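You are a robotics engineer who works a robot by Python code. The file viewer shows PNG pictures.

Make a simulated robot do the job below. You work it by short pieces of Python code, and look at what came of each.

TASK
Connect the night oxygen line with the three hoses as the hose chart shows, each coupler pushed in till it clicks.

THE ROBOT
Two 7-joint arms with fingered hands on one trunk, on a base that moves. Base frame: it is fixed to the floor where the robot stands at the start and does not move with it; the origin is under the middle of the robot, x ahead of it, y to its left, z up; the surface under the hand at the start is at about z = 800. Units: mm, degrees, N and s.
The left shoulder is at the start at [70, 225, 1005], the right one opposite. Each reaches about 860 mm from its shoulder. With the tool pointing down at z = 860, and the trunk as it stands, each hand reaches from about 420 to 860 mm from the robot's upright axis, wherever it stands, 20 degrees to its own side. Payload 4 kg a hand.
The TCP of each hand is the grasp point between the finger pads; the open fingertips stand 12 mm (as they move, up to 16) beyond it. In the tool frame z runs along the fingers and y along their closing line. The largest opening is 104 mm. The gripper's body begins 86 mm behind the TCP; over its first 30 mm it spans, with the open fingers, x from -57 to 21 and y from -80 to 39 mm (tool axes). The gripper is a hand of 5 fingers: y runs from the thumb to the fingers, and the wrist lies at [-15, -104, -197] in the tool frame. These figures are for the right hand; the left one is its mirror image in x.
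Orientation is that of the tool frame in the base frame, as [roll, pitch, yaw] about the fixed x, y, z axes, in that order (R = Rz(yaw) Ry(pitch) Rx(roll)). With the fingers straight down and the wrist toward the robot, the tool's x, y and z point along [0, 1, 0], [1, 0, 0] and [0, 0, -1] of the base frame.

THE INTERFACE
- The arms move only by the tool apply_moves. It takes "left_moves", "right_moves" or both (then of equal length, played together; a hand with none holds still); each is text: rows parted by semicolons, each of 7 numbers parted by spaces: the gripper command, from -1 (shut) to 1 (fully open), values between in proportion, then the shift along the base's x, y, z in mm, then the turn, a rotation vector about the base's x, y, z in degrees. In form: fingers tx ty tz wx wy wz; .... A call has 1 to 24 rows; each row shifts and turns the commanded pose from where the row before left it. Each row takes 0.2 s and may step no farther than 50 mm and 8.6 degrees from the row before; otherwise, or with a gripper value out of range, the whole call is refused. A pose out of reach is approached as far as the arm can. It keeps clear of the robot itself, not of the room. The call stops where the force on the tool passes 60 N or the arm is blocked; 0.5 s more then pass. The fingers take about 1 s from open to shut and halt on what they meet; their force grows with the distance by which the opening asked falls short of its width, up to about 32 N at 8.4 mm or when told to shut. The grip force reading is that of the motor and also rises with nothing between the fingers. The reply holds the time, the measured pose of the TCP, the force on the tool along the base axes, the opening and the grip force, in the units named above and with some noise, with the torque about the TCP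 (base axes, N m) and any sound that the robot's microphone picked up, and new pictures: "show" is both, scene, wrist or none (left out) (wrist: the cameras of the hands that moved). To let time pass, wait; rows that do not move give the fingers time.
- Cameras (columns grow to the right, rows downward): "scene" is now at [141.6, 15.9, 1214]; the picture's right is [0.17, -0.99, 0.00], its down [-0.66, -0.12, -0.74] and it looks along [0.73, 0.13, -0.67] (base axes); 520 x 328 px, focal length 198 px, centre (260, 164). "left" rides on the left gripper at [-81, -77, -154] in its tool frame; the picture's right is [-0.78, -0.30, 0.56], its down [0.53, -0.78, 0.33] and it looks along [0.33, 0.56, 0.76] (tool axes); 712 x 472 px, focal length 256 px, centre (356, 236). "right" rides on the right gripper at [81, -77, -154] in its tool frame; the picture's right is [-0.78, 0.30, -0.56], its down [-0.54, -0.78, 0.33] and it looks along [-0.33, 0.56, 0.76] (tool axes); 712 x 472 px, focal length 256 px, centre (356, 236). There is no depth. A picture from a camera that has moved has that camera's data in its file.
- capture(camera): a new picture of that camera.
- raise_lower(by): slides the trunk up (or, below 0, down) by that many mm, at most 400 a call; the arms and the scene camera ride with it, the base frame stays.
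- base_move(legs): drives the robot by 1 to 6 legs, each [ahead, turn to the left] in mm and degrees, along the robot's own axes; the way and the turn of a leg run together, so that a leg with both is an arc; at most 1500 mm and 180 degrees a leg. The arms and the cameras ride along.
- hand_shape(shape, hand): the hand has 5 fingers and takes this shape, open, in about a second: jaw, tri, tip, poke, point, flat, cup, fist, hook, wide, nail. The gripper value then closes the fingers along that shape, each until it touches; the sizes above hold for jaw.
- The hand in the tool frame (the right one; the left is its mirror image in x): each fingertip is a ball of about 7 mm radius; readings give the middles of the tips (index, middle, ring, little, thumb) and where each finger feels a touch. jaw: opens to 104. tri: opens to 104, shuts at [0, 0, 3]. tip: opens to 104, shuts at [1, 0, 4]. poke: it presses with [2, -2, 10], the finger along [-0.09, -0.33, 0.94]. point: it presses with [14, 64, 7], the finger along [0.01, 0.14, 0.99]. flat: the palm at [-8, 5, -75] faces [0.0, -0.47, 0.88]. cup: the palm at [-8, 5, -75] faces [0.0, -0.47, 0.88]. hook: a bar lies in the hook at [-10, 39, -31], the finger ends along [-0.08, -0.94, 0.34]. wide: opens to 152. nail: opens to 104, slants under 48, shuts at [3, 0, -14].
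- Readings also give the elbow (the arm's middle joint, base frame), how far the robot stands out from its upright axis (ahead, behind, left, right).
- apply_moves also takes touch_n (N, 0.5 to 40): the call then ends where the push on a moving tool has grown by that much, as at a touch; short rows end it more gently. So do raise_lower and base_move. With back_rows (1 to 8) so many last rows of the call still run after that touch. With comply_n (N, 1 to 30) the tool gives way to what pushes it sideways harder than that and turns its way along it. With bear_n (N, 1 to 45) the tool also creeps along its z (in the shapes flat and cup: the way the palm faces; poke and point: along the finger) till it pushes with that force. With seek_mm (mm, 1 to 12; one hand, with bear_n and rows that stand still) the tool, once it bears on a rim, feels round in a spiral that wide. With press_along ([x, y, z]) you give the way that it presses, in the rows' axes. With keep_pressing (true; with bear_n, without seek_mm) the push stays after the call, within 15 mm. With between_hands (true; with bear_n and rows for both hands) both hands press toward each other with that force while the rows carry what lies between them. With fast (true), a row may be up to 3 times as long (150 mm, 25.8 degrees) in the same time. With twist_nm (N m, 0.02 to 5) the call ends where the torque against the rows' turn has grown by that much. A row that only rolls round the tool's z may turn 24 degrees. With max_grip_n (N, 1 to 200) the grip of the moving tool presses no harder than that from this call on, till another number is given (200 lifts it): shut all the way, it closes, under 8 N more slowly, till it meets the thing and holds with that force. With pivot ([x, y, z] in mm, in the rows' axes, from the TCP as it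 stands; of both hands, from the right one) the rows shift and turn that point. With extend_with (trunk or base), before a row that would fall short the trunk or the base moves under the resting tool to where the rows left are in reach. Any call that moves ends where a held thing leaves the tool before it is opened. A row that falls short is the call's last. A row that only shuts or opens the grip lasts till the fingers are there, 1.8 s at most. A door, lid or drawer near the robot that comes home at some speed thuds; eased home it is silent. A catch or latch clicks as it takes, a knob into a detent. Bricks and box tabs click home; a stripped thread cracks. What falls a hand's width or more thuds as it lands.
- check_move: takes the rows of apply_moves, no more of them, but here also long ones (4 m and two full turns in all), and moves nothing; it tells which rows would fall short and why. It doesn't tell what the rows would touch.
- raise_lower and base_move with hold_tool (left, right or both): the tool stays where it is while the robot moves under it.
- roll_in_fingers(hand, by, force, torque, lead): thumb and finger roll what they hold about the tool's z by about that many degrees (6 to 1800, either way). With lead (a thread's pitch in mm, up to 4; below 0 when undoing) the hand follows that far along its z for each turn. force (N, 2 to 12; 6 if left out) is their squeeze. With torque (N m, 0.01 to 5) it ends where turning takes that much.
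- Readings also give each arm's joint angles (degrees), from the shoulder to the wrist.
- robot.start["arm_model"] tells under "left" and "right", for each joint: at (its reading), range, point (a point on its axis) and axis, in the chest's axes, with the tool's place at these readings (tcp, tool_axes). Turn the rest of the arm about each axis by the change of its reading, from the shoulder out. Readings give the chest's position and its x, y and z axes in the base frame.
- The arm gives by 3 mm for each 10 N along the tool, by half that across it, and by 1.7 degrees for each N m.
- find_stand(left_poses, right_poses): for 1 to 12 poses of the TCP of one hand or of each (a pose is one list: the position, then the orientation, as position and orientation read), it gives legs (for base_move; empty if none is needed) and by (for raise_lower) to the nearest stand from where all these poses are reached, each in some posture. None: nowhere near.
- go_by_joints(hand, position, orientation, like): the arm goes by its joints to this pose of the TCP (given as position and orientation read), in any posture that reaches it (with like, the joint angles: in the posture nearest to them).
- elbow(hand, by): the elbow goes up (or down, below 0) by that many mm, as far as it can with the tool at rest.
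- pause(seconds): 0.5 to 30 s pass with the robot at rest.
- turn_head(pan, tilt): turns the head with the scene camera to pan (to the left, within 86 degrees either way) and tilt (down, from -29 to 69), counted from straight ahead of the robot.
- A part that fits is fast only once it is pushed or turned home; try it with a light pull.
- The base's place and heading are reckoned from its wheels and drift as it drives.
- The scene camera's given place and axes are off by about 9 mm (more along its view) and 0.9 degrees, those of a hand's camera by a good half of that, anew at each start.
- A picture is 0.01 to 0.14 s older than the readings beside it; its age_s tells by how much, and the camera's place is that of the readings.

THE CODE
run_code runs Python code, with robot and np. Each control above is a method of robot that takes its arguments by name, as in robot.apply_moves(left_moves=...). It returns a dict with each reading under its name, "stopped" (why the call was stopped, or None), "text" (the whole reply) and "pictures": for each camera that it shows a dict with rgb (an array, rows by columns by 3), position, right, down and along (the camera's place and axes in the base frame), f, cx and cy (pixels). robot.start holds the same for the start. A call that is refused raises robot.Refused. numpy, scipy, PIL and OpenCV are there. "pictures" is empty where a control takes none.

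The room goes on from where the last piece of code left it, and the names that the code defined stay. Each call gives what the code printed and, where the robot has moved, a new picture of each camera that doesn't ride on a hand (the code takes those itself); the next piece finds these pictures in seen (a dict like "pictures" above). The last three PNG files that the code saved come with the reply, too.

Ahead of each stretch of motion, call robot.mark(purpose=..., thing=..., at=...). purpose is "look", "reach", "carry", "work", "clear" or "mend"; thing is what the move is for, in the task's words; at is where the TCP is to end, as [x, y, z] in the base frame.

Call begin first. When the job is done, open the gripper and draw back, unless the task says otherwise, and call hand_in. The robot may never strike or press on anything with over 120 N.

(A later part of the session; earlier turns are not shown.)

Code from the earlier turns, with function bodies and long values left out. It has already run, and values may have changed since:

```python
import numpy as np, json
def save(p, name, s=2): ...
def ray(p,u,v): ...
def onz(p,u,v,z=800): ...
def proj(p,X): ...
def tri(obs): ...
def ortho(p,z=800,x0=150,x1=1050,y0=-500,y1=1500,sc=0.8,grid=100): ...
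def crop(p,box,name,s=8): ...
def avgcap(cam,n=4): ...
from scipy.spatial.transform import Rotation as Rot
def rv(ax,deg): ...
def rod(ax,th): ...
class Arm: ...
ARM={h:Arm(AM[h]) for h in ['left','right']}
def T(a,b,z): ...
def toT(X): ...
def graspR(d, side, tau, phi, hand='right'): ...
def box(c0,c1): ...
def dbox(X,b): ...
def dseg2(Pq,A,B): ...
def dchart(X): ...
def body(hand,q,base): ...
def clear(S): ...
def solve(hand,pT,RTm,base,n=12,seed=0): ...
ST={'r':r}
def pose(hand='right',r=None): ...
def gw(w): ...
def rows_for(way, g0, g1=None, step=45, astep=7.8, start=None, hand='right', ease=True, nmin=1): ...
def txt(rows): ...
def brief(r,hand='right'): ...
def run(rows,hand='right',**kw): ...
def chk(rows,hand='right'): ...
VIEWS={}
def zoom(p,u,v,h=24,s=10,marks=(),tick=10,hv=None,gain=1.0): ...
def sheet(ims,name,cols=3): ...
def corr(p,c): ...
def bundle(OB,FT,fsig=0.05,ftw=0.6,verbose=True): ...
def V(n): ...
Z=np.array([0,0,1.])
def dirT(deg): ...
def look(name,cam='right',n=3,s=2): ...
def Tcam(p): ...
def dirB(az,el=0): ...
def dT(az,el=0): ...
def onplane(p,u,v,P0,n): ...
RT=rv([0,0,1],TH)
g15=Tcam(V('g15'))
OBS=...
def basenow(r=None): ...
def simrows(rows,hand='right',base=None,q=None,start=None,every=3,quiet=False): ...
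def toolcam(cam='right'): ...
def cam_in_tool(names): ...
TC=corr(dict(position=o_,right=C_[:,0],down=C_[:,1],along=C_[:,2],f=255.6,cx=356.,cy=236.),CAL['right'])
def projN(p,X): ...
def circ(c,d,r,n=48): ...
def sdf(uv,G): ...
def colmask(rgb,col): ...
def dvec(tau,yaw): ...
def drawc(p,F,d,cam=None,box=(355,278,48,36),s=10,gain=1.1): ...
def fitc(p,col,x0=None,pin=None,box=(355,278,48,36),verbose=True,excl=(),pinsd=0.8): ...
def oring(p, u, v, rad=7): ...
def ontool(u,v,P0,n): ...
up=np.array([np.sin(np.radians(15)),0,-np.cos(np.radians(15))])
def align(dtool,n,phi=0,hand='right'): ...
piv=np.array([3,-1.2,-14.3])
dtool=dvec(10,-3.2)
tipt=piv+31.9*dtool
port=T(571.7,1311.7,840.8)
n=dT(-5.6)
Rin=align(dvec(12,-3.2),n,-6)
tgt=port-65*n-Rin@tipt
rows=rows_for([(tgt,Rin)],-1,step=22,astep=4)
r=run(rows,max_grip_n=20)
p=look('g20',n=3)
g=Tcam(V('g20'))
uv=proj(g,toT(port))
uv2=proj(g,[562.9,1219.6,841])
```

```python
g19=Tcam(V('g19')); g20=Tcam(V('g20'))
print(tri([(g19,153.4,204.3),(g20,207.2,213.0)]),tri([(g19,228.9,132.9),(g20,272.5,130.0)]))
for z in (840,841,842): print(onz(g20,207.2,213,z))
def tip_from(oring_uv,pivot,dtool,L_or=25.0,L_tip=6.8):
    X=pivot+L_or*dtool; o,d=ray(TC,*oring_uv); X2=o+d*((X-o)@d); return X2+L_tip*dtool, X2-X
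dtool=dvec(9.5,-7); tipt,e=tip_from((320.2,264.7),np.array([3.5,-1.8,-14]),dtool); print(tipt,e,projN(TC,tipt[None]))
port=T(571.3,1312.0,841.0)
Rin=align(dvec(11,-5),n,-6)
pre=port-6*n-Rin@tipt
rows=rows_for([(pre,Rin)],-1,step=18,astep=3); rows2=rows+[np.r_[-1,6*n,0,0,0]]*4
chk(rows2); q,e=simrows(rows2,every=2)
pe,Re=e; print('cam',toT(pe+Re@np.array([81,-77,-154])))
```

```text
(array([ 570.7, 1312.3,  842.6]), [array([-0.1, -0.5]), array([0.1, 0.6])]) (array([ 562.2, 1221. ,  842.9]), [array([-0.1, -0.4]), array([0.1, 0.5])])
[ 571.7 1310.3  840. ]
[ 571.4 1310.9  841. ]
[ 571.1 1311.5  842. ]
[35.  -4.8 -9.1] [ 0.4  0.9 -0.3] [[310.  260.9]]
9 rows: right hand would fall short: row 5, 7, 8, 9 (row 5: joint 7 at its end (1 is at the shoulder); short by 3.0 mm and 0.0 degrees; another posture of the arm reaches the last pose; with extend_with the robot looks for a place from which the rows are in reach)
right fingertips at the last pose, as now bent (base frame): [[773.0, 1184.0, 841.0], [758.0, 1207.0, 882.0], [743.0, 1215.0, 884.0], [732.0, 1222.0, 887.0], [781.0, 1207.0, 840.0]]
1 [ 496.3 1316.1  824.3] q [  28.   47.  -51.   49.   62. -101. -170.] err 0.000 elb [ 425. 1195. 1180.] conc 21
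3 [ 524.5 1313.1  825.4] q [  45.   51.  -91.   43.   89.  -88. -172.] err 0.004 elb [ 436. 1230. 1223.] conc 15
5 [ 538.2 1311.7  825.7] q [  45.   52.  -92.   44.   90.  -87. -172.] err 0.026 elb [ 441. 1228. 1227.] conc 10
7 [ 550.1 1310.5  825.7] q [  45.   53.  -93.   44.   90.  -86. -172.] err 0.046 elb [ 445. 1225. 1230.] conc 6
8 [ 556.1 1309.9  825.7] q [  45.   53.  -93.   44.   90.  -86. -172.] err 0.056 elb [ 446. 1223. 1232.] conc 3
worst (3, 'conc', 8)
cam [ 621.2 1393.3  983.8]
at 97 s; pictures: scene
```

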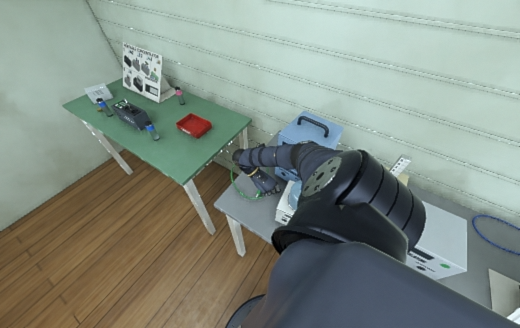

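```python
def nullscan(hand,p,Rm,base,q0,steps=14):
    A=ARM[hand]; Rb=rv([0,0,1],base[2]); pl=Rb.T@(toT(p)-[base[0],base[1],base[3]]); Rl=Rb.T@RT.T@Rm
    keep=A.rng.copy(); A.rng=keep+[-60,60]; A.rng[3]=keep[3]
    q,e=A.ik(pl,Rl,q0,100); out=[]
    for sg in (1,-1):
        qq=q.copy(); prev=None; seq=[]
        for k in range(steps):
            x,Rr,pts,axs=A.fk(qq); J=np.vstack([np.cross(axs,x-pts).T/300,axs.T]); nv=np.linalg.svd(J)[2][-1]
            if prev is None: nv=nv*np.sign(nv[2])*sg
            elif nv@prev<0: nv=-nv
            prev=nv; qq,e=A.ik(pl,Rl,qq+nv*12,30); seq.append((qq.copy(),e))
        out=out+seq if sg==1 else seq[::-1]+[(q,0)]+out
    A.rng=keep; res=[]
    for qq,e in out:
        S,pts=body(hand,qq,base); res.append((np.minimum(qq-keep[:,0],keep[:,1]-qq).min(),qq,pts[3],e,S))
    return res
fin=port+17*n-Rin@tipt; b0=basenow(); print(b0)
for phi in (-6,2):
  Rr=align(dvec(11,-5),n,phi); fin=port+17*n-Rr@tipt
  for db,dz in [(0,0),(0,-80),(0,-160),(100,0),(100,-80),(200,0)]:
    base=(b0[0],b0[1]+db,b0[2],b0[3]+dz); res=nullscan('right',fin,Rr,base,ST['r']['right_joint angles'],8)
    b=max(res,key=lambda t:t[0]); print(phi,db,dz,'margin',round(b[0]),np.round(b[1]),np.round(b[2]),'err %.3f'%b[3],{k:round(v) for k,v in clear(b[4][:20]).items() if v<80})
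```

```text
(np.float64(-26.421822830304016), np.float64(993.5054792392059), 91.1, np.float64(1382.8))
-6 0 0 margin -8 [  43.   48.  -88.   33.   88.  -89. -180.] [ 427. 1234. 1213.] err 0.000 {'conc': 32}
-6 0 -80 margin 2 [  53.   63.  -94.   58.   90.  -94. -170.] [ 480. 1206. 1201.] err 0.000 {'conc': 14}
-6 0 -160 margin 6 [  66.   72.  -99.   71.   91. -101. -166.] [ 504. 1180. 1171.] err 0.000 {'conc': 6}
-6 100 0 margin 4 [  37.   65.  -93.   61.   91.  -79. -168.] [ 487. 1267. 1258.] err 0.000 {'conc': 21}
-6 100 -80 margin 9 [  48.   77.  -98.   78.   91.  -85. -163.] [ 514. 1240. 1240.] err 0.000 {'conc': 10}
-6 200 0 margin 8 [  25.   75.  -91.   76.   89.  -68. -164.] [ 510. 1317. 1288.] err 0.000 {'conc': 28}
2 0 0 margin 0 [  45.   57.  -94.   48.   92.  -79. -172.] [ 460. 1212. 1244.] err 0.000 {'conc': 18}
2 0 -80 margin 6 [  51.   69.  -90.   67.   88.  -87. -166.] [ 496. 1179. 1216.] err 0.000 {'conc': 9}
2 0 -160 margin 9 [  63.   78.  -95.   79.   89.  -95. -163.] [ 514. 1153. 1181.] err 0.000 {'conc': 4}
2 100 0 margin 8 [  34.   71.  -90.   70.   89.  -70. -164.] [ 501. 1245. 1277.] err 0.000 {'conc': 13}
2 100 -80 margin 11 [  61.   82. -113.   85.   91.  -74. -161.] [ 520. 1226. 1264.] err 0.000 {'conc': 8}
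2 200 0 margin 12 [  36.   79. -107.   82.   90.  -55. -160.] [ 517. 1317. 1313.] err 0.000 {'conc': 20}
at 97 s; pictures: none, as the robot has not moved
```

```python
OBS['conc']=box([574,1152,800],[772,1360,1062])
for phi,yw in [(-4,-2),(-4,-5)]:
  Rr=align(dvec(12,yw),n,phi); fin=port+17*n-Rr@tipt
  print('cam',toT(fin+Rr@np.array([81,-77,-154])))
  for db,dz in [(0,0),(0,-60),(0,-120),(100,0),(150,0),(200,0),(200,60)]:
    base=(b0[0],b0[1]+db,b0[2],b0[3]+dz); res=nullscan('right',fin,Rr,base,ST['r']['right_joint angles'],9)
    ok=[(min(clear(t[4][:20]).values()),t) for t in res if t[0]>=1.5 and t[3]<0.003]
    print(phi,yw,db,dz,'maxmargin',round(max(t[0] for t in res)),[(round(c_),round(t[0]),int(t[1][2])) for c_,t in ok][:9])
```

```text
cam [ 613.5 1390.3  986.9]
-4 -2 0 0 maxmargin -5 []
-4 -2 0 -60 maxmargin 2 [(26, 2, -113), (25, 2, -104), (24, 2, -94), (24, 2, -85)]
-4 -2 0 -120 maxmargin 5 [(21, 5, -128), (19, 5, -119), (18, 5, -110), (17, 5, -100), (17, 5, -91), (17, 5, -82), (17, 5, -72), (18, 4, -63), (19, 3, -54)]
-4 -2 100 0 maxmargin 6 [(35, 4, -130), (33, 5, -121), (30, 5, -112), (28, 6, -102), (26, 6, -93), (25, 5, -84), (23, 5, -74), (23, 4, -65), (23, 4, -56)]
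-4 -2 150 0 maxmargin 9 [(35, 8, -129), (33, 8, -120), (31, 8, -111), (29, 9, -101), (27, 8, -92), (25, 8, -83), (24, 8, -74), (22, 7, -64), (22, 7, -55)]
-4 -2 200 0 maxmargin 11 [(37, 11, -128), (35, 11, -119), (33, 11, -110), (32, 11, -101), (30, 11, -91), (29, 10, -82), (27, 10, -73), (26, 10, -64), (24, 9, -55)]
-4 -2 200 60 maxmargin 6 [(45, 4, -131), (43, 5, -122), (41, 6, -113), (39, 6, -104), (37, 6, -94), (35, 6, -85), (34, 6, -76), (33, 5, -66), (32, 4, -57)]
cam [ 617.1 1388.9  987. ]
-4 -5 0 0 maxmargin -4 []
-4 -5 0 -60 maxmargin 3 [(25, 2, -122), (23, 2, -112), (22, 3, -103), (21, 3, -94), (20, 3, -84), (20, 2, -75), (21, 2, -66)]
-4 -5 0 -120 maxmargin 6 [(17, 5, -128), (16, 6, -118), (14, 6, -109), (14, 6, -100), (14, 6, -90), (14, 6, -81), (14, 6, -72), (14, 5, -62), (15, 5, -53)]
-4 -5 100 0 maxmargin 6 [(33, 4, -129), (31, 5, -120), (28, 6, -111), (25, 6, -102), (23, 6, -92), (22, 6, -83), (21, 6, -73), (20, 5, -64), (19, 4, -55)]
-4 -5 150 0 maxmargin 9 [(34, 8, -128), (31, 8, -119), (29, 9, -110), (26, 9, -101), (24, 9, -91), (23, 9, -82), (21, 8, -73), (20, 8, -63), (19, 7, -54)]
-4 -5 200 0 maxmargin 11 [(36, 10, -127), (34, 11, -118), (32, 11, -109), (30, 11, -100), (28, 11, -91), (27, 11, -81), (25, 10, -72), (23, 10, -63), (22, 10, -54)]
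-4 -5 200 60 maxmargin 6 [(44, 4, -130), (42, 5, -121), (39, 5, -112), (37, 6, -103), (36, 6, -93), (34, 6, -84), (33, 6, -75), (31, 5, -65), (30, 4, -56)]
at 97 s; pictures: none, as the robot has not moved
```

```python
robot.mark(purpose="carry", thing="green hose coupler", at=list(fin))
r=robot.raise_lower(by=-110,hold_tool='right'); ST['r']=r; brief(r); print(r['right_fingertips'], r.get('right_touch'))
p=look('g21',n=2); g21=Tcam(V('g21'))
uv=proj(g21,toT(port))
sheet([zoom(p,*uv,30,10,marks=[uv],gain=1.4,hv=26,tick=5),zoom(p,344,275,38,10,hv=26,gain=1.8,tick=5)],'c1.png',2)
Rin=align(dvec(12,-3.5),n,-4)
pre=port-6*n-Rin@tipt
rows=rows_for([(pre,Rin)],-1,step=18,astep=3); rows2=rows+[np.r_[-1,6*n,0,0,0]]*4
chk(rows2); q,e=simrows(rows2,every=4)
```

```text
t 99.2 stop None | T [ 475.4 1318.4  825.2] ori [174.0, -12.2, -17.8] F [0.8, -0.4, 0.4] w 8.0 gf 8.9 q [25.9, 60.3, -46.5, 77.1, 70.9, -113.0, -156.5] elb [ 475.8 1164.5 1120.8]
[[4.1, 9.3, -12.9], [-9.4, -2.3, -58.2], [-25.2, -4.3, -65.0], [-36.5, -5.5, -71.1], [3.0, -14.4, -15.1]] [[3.8, 7.0, -13.1], None, None, None, [3.0, -9.3, -15.1]]
9 rows: every row is in reach
right fingertips at the last pose, as now bent (base frame): [[773.0, 1183.0, 839.0], [756.0, 1205.0, 880.0], [741.0, 1212.0, 882.0], [730.0, 1219.0, 885.0], [779.0, 1207.0, 839.0]]
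3 [ 524.8 1312.7  825.1] q [  26.   63.  -46.   72.   70. -110. -164.] err 0.000 elb [ 484. 1155. 1134.] conc 7
7 [ 550.4 1310.1  825.1] q [  26.   64.  -47.   68.   69. -108. -168.] err 0.000 elb [ 486. 1155. 1138.] conc 4
8 [ 556.4 1309.5  825.1] q [  26.   64.  -47.   67.   68. -108. -170.] err 0.000 elb [ 487. 1155. 1139.] conc -1
worst (-1, 'conc', 8)
at 99 s; pictures: scene, g21.png, c1.png
```

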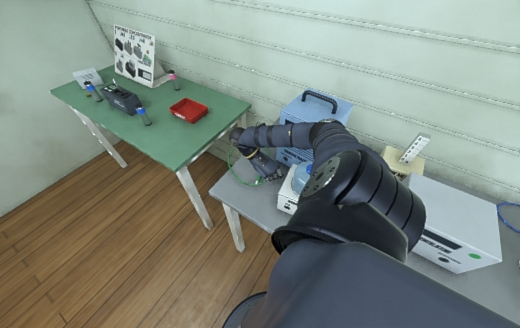

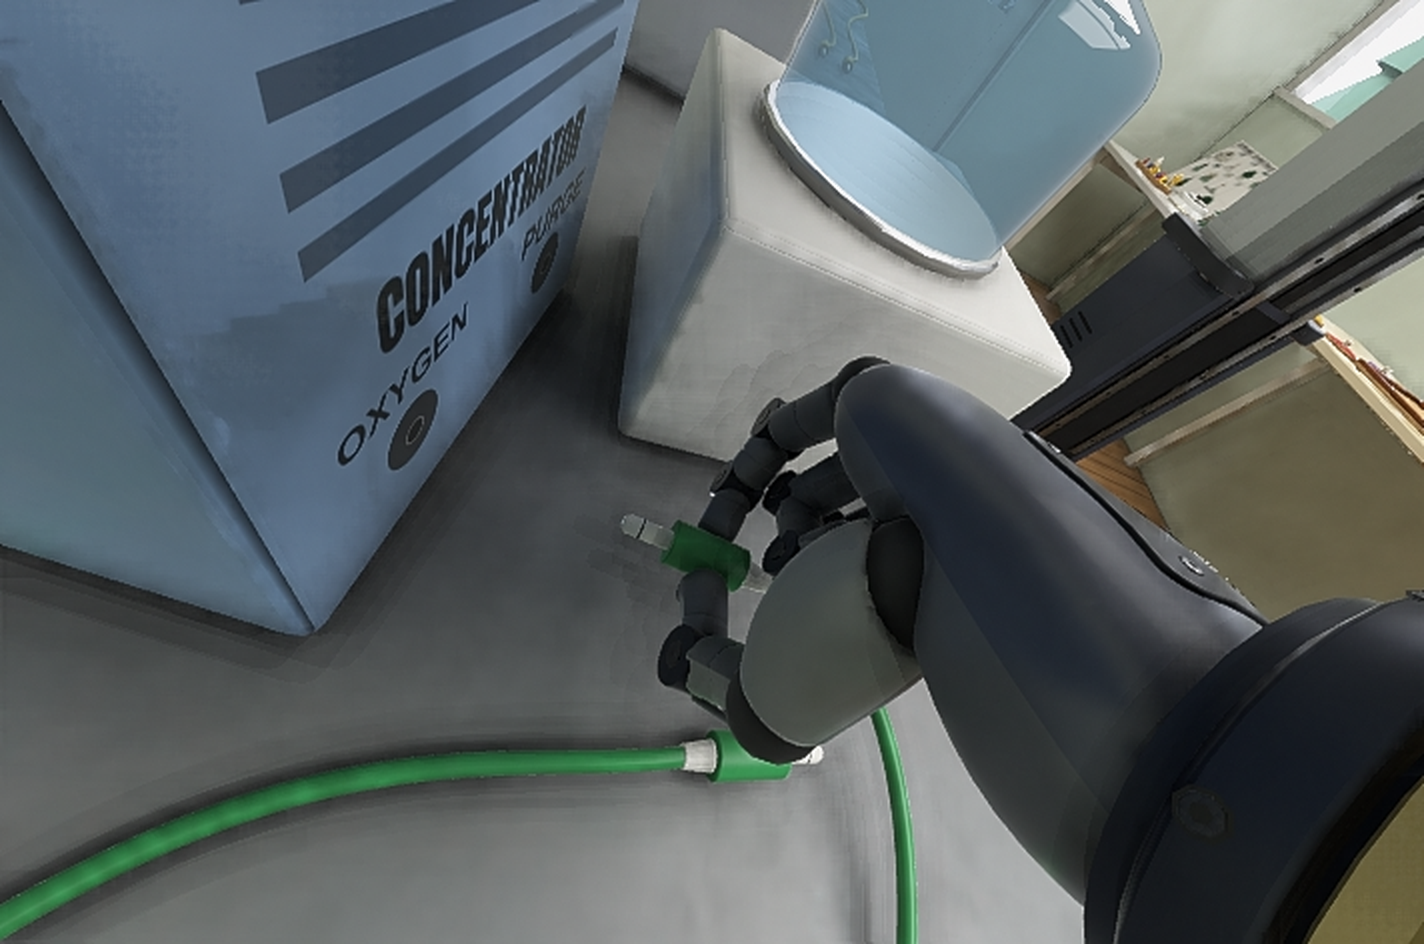

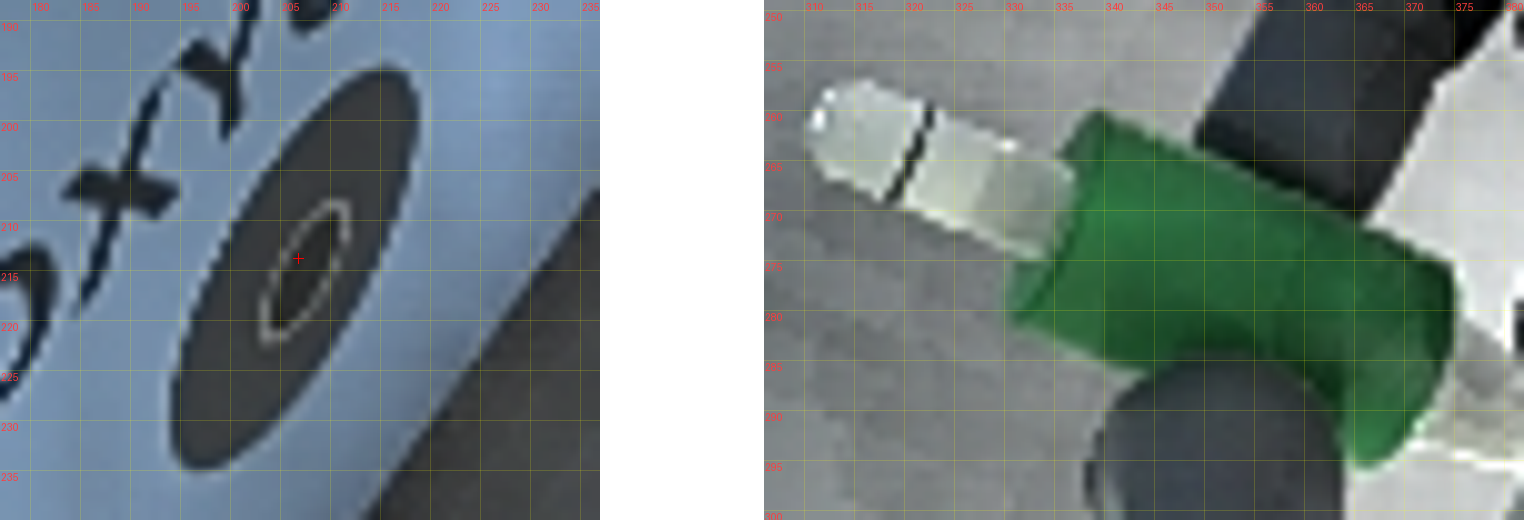

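```python
def tipinfo():
    pp,RR=pose(); d=toT(pp+RR@tipt)-toT(port); nT=toT(n); lt=np.cross([0,0,1],nT)
    F=toT(ST['r']['right_force'])
    print('   tip depth %.1f left %.1f up %.1f | F along %.1f left %.1f up %.1f'%(d@nT,d@lt,d[2],F@nT,F@lt,F[2]),ST['r']['right_fingertips'][0],ST['r']['right_fingertips'][4],ST['r'].get('right_touch'))
port=T(571.1,1312.2,841.3)
pre=port-8*n-Rin@tipt
robot.mark(purpose="work", thing="green hose coupler into concentrator OXYGEN", at=list(port+16*n-Rin@tipt))
r=run(rows_for([(pre,Rin)],-1,step=16,astep=3)); tipinfo()
p=look('g22',n=1)
```

```text
t 100.7 stop None | T [ 530.1 1312.8  825.3] ori [175.5, -12.3, -18.1] F [0.3, -0.1, -0.5] w 8.0 gf 9.2 q [30.7, 65.6, -55.0, 71.7, 73.9, -106.5, -163.7] elb [ 489.2 1161.1 1147.8]
   >> right joints allow a turn about the tool's z of: [190.0, -10.0]
   tip depth -8.3 left 0.7 up -0.1 | F along 0.3 left -0.0 up -0.5 [4.1, 9.3, -12.9] [3.0, -14.4, -15.1] [[3.1, 5.9, -13.2], None, None, None, [3.2, -8.7, -15.7]]
at 101 s; pictures: scene, g22.png
```

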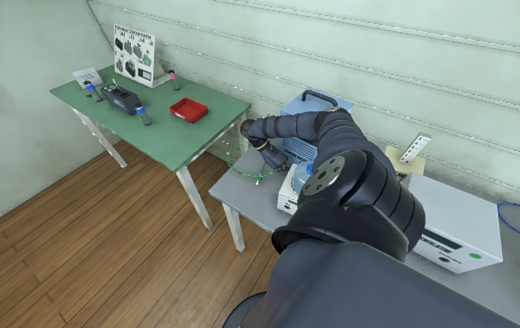

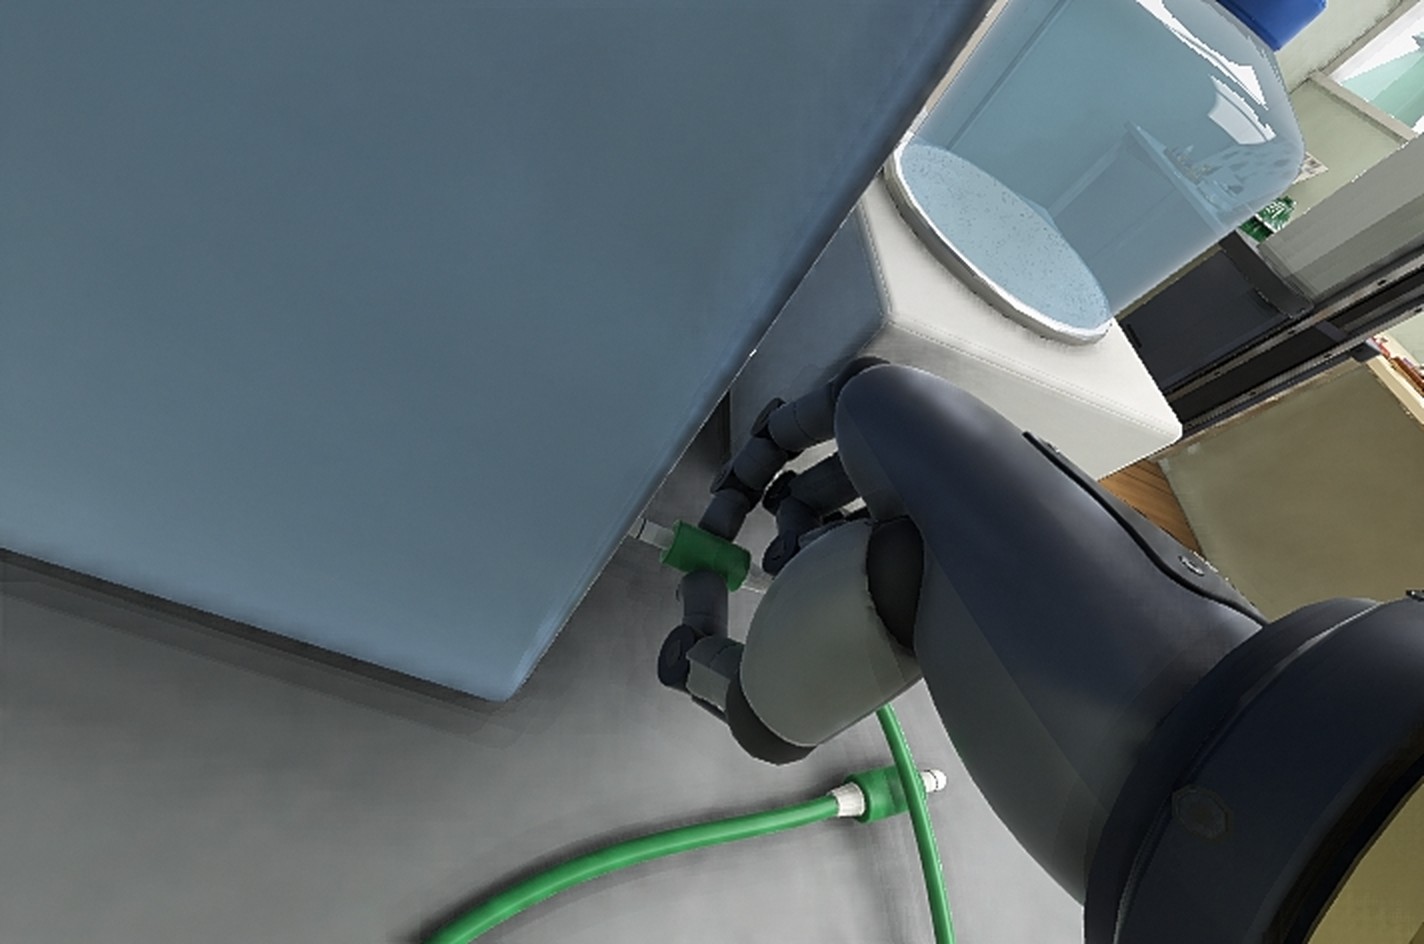

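```python
r=run([np.r_[-1,2.2*n,0,0,0]]*10,touch_n=3); tipinfo()
p=look('g23',n=1); zoom(p,350,275,45,10,hv=30,gain=2,tick=5).save('c1.png')
```

```text
t 102.4 stop stopped in row 6 (right hand): the force on the tool changed by as much as was asked; the commanded pose now lies on the row's line, as far along as the tool got | T [ 537.6 1311.1  823.5] ori [175.5, -12.4, -18.1] F [0.2, 0.3, 0.1] w 8.0 gf 11.7 q [30.8, 65.6, -55.0, 70.1, 73.4, -106.2, -165.1] elb [ 488.8 1160.8 1147.3]
   >> right joints allow a turn about the tool's z of: [190.0, -10.0] | stopped in row 6 (right hand): the force on the tool changed by as much as was asked; the commanded pose now lies on the row's line, as far along as the tool got
   tip depth -0.7 left -0.3 up -1.8 | F along 0.1 left 0.3 up 0.1 [3.2, 9.6, -12.8] [3.6, -14.1, -15.0] [[3.6, 5.6, -14.3], None, None, None, [4.6, -8.8, -14.8]]
at 102 s; pictures: scene, g23.png, c1.png
```

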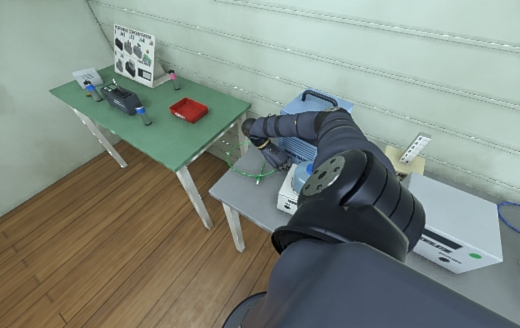

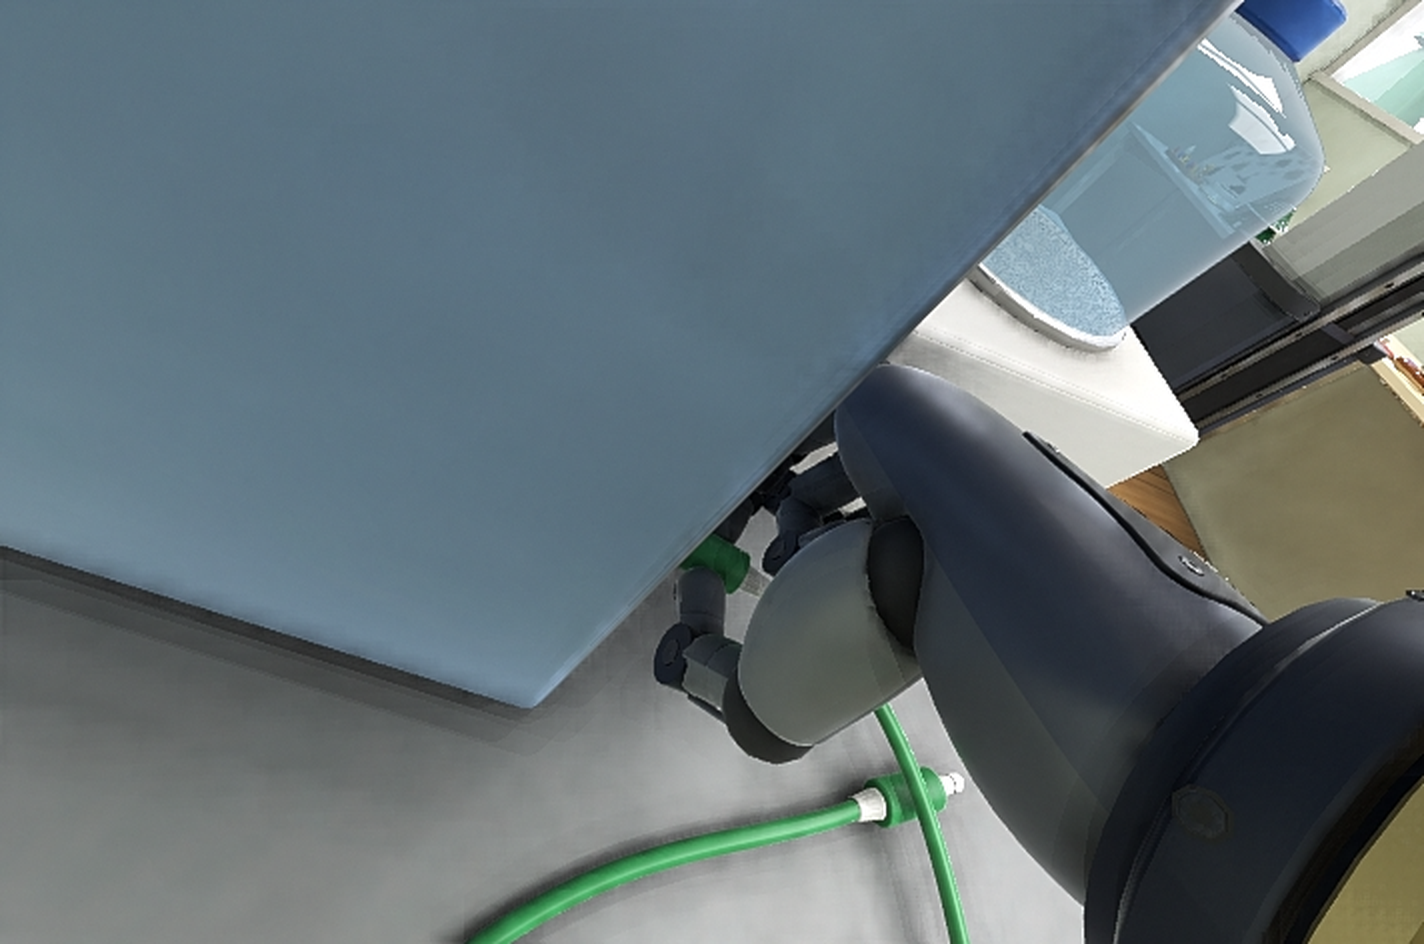

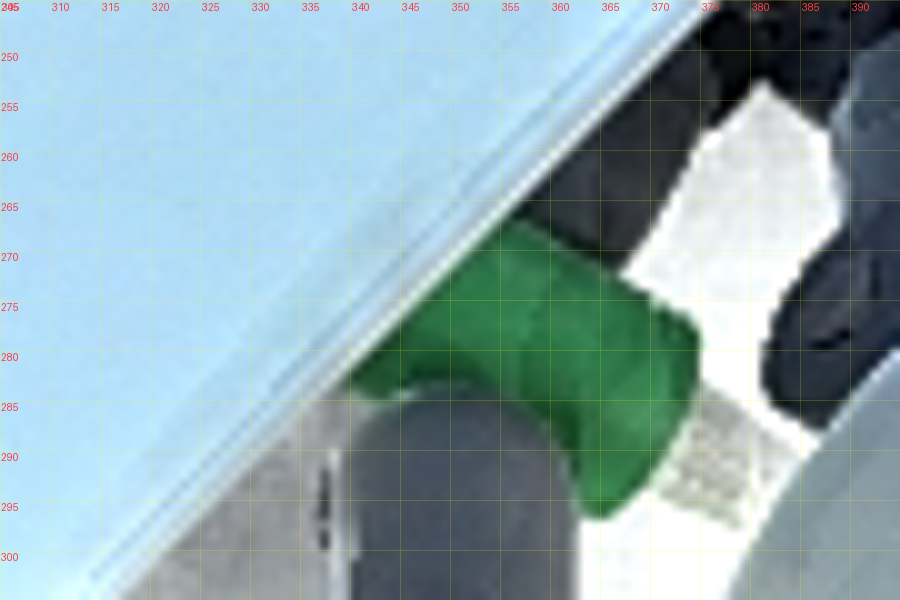

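```python
p=look('s7','scene',n=6); uv=proj(p,port); print(uv)
a=zoom(p,uv[0]-12,uv[1],36,10,hv=30,gain=1.6,marks=[uv])
sheet([a,zoom(VIEWS['g22'],360,280,30,12,hv=25,gain=2,tick=5),zoom(VIEWS['g23'],360,280,30,12,hv=25,gain=2,tick=5),zoom(VIEWS['g18'],360,280,30,12,hv=25,gain=1.2,tick=5)],'c1.png',2)
```

```text
[284.3 157.9]
at 102 s; pictures: s7.png, c1.png
```

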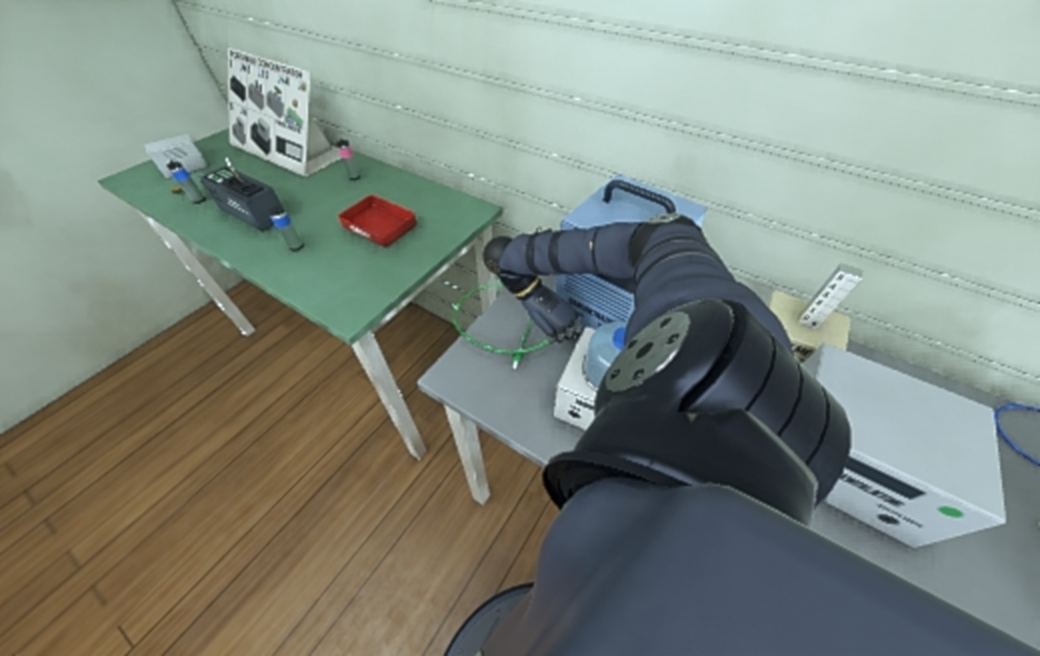

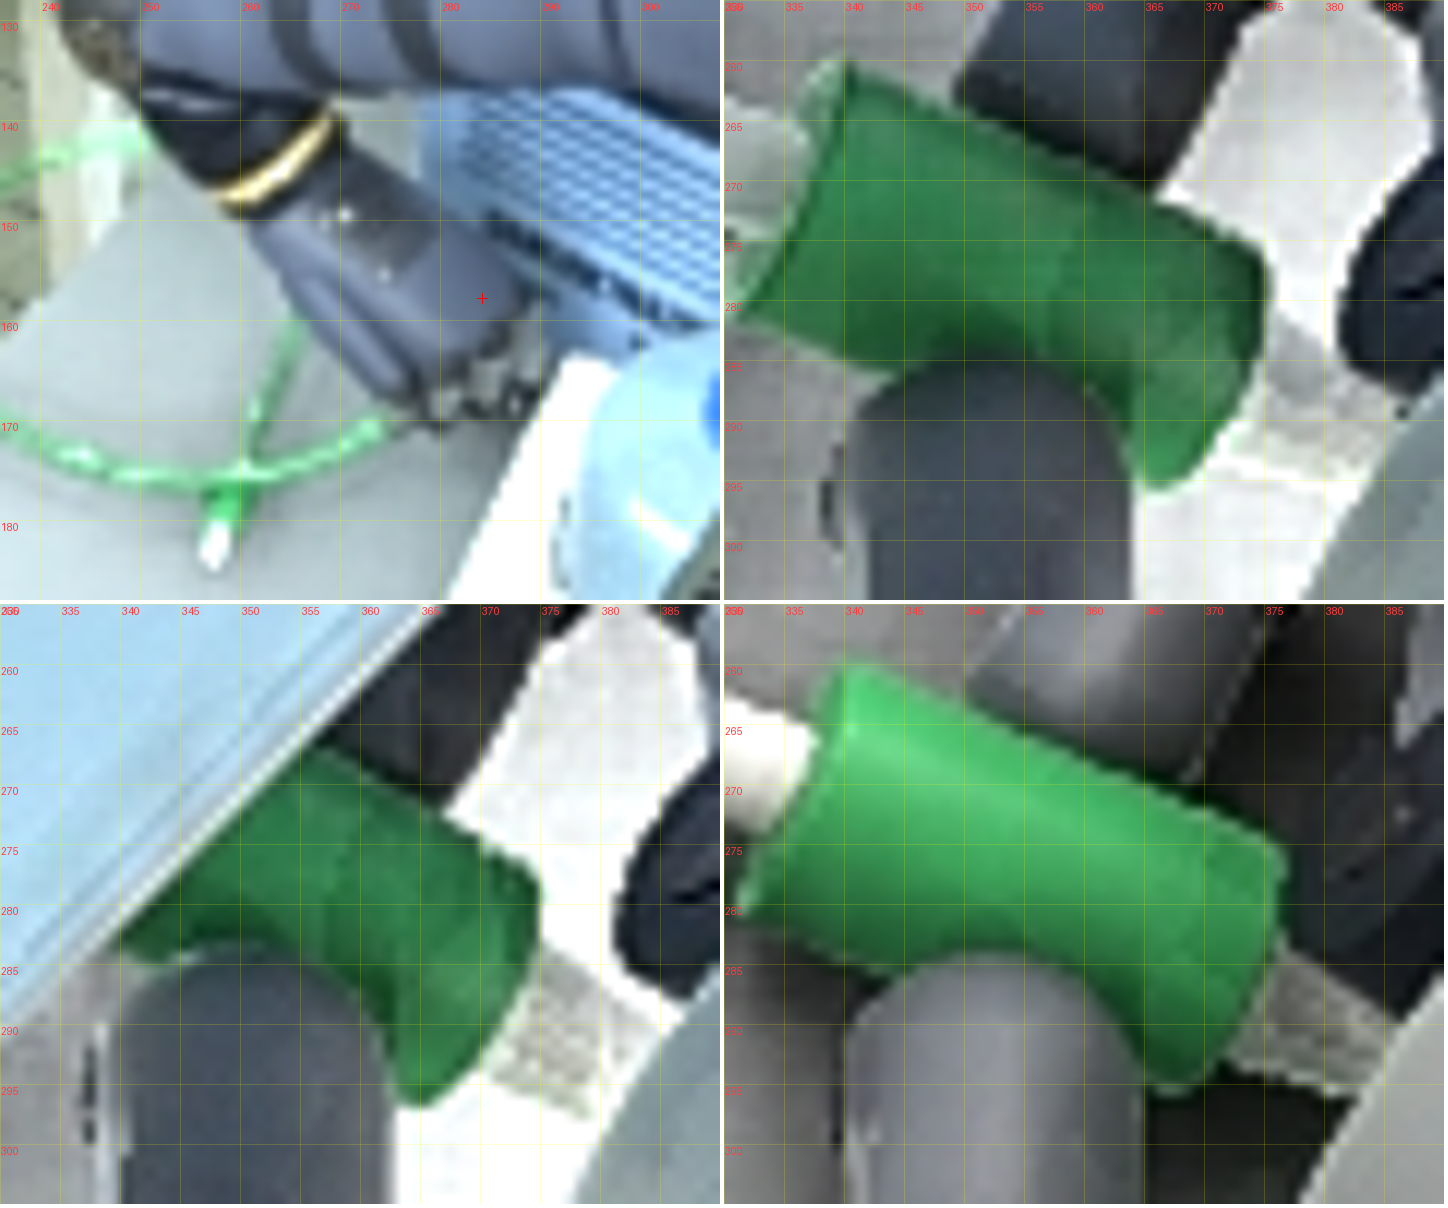

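```python
lt=np.cross(Z,n)
r=run([np.r_[-1,-1.5*lt+1.0*Z,0,0,0]]+[np.r_[-1,1.5*n,0,0,0]]*8,touch_n=5); tipinfo()
p=look('g24',n=1); zoom(p,360,280,30,12,hv=25,gain=2,tick=5).save('c1.png')
```

```text
t 104.1 stop stopped in row 6 (right hand): the force on the tool changed by as much as was asked; the commanded pose now lies on the row's line, as far along as the tool got | T [ 539.2 1308.   825.6] ori [175.6, -12.4, -18.1] F [0.5, -0.4, 0.1] w 8.1 gf 19.2 q [30.5, 66.2, -54.9, 70.7, 73.7, -106.2, -165.0] elb [ 492.3 1158.4 1152.2]
   >> right joints allow a turn about the tool's z of: [180.0, -10.0] | stopped in row 6 (right hand): the force on the tool changed by as much as was asked; the commanded pose now lies on the row's line, as far along as the tool got
   tip depth 1.2 left -3.2 up 0.3 | F along 0.6 left -0.3 up 0.1 [3.5, 10.0, -13.9] [3.5, -12.6, -14.5] [[3.9, 5.6, -14.7], None, None, None, [3.3, -9.2, -14.9]]
at 104 s; pictures: scene, g24.png, c1.png
```

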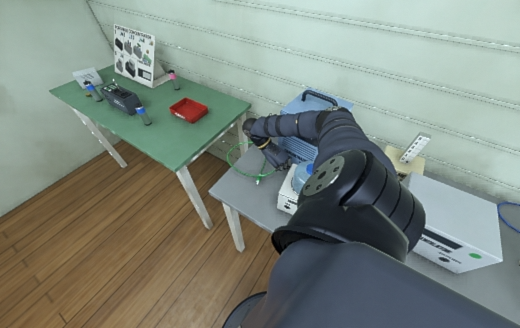

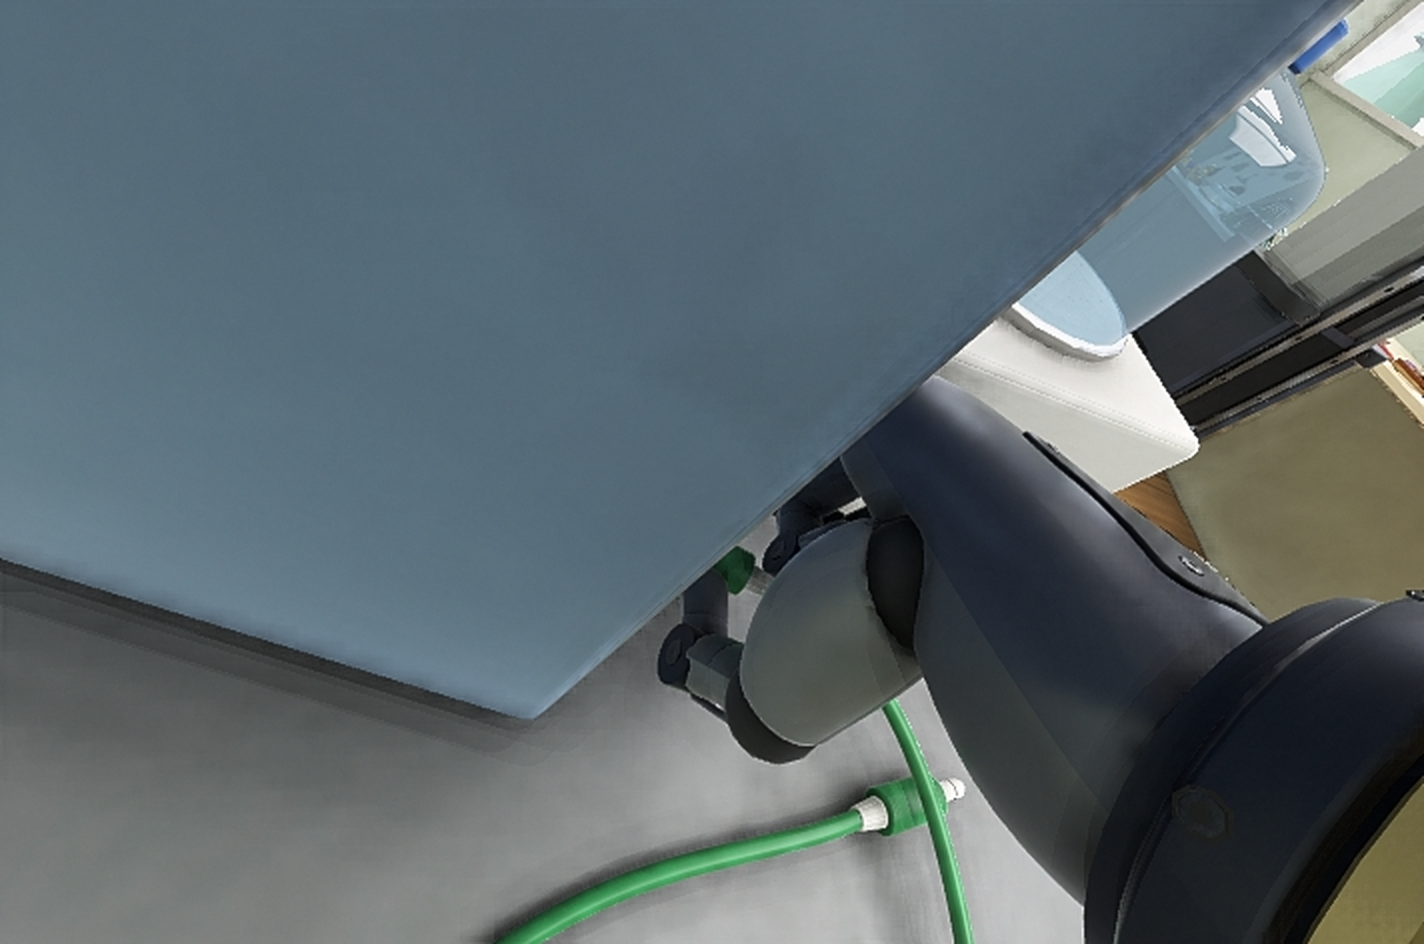

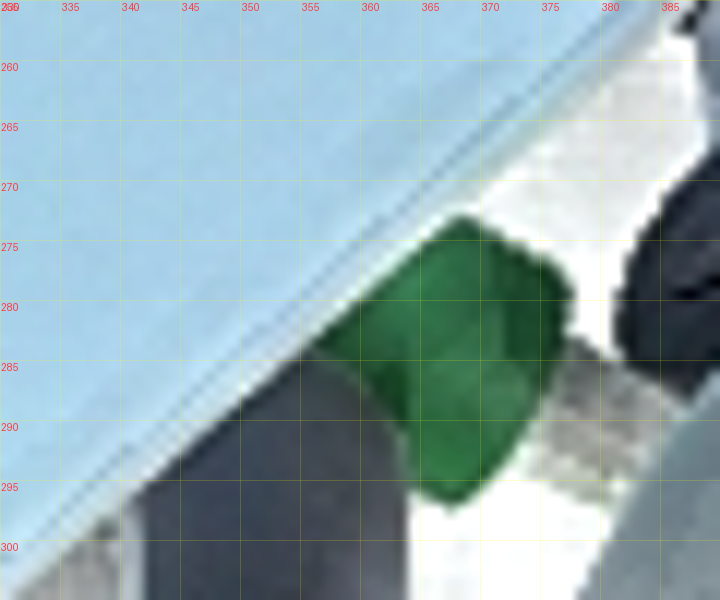

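```python
robot.mark(purpose="mend", thing="green hose coupler into concentrator OXYGEN", at=list(port-45*n-Rin@tipt))
r=run(rows_for([(port-45*n-Rin@tipt,Rin)],-1,step=16,astep=3)); tipinfo()
p=look('g25',n=4); g25=Tcam(V('g25')); uv=proj(g25,toT(port))
sheet([zoom(p,*uv,30,10,marks=[uv],gain=1.6,hv=26,tick=5),zoom(p,344,275,38,10,hv=26,gain=1.8,tick=5),zoom(VIEWS['g21'],344,275,38,10,hv=26,gain=1.8,tick=5),zoom(VIEWS['g18'],344,275,38,10,hv=26,gain=1.0,tick=5)],'c1.png',2)
```

```text
t 105.6 stop None | T [ 492.7 1316.5  824.9] ori [175.9, -12.1, -18.2] F [-0.3, -0.4, -0.1] w 8.6 gf 9.0 q [29.9, 64.6, -54.2, 77.5, 75.0, -107.7, -157.2] elb [ 484.4 1159.4 1142.9]
   >> right joints allow a turn about the tool's z of: [180.0, -20.0]
   tip depth -45.8 left 0.6 up -0.5 | F along -0.2 left -0.5 up -0.1 [3.8, 10.1, -14.0] [4.3, -13.8, -14.8] [[4.0, 6.4, -13.7], None, None, None, [3.3, -9.4, -14.6]]
at 106 s; pictures: scene, g25.png, c1.png
```

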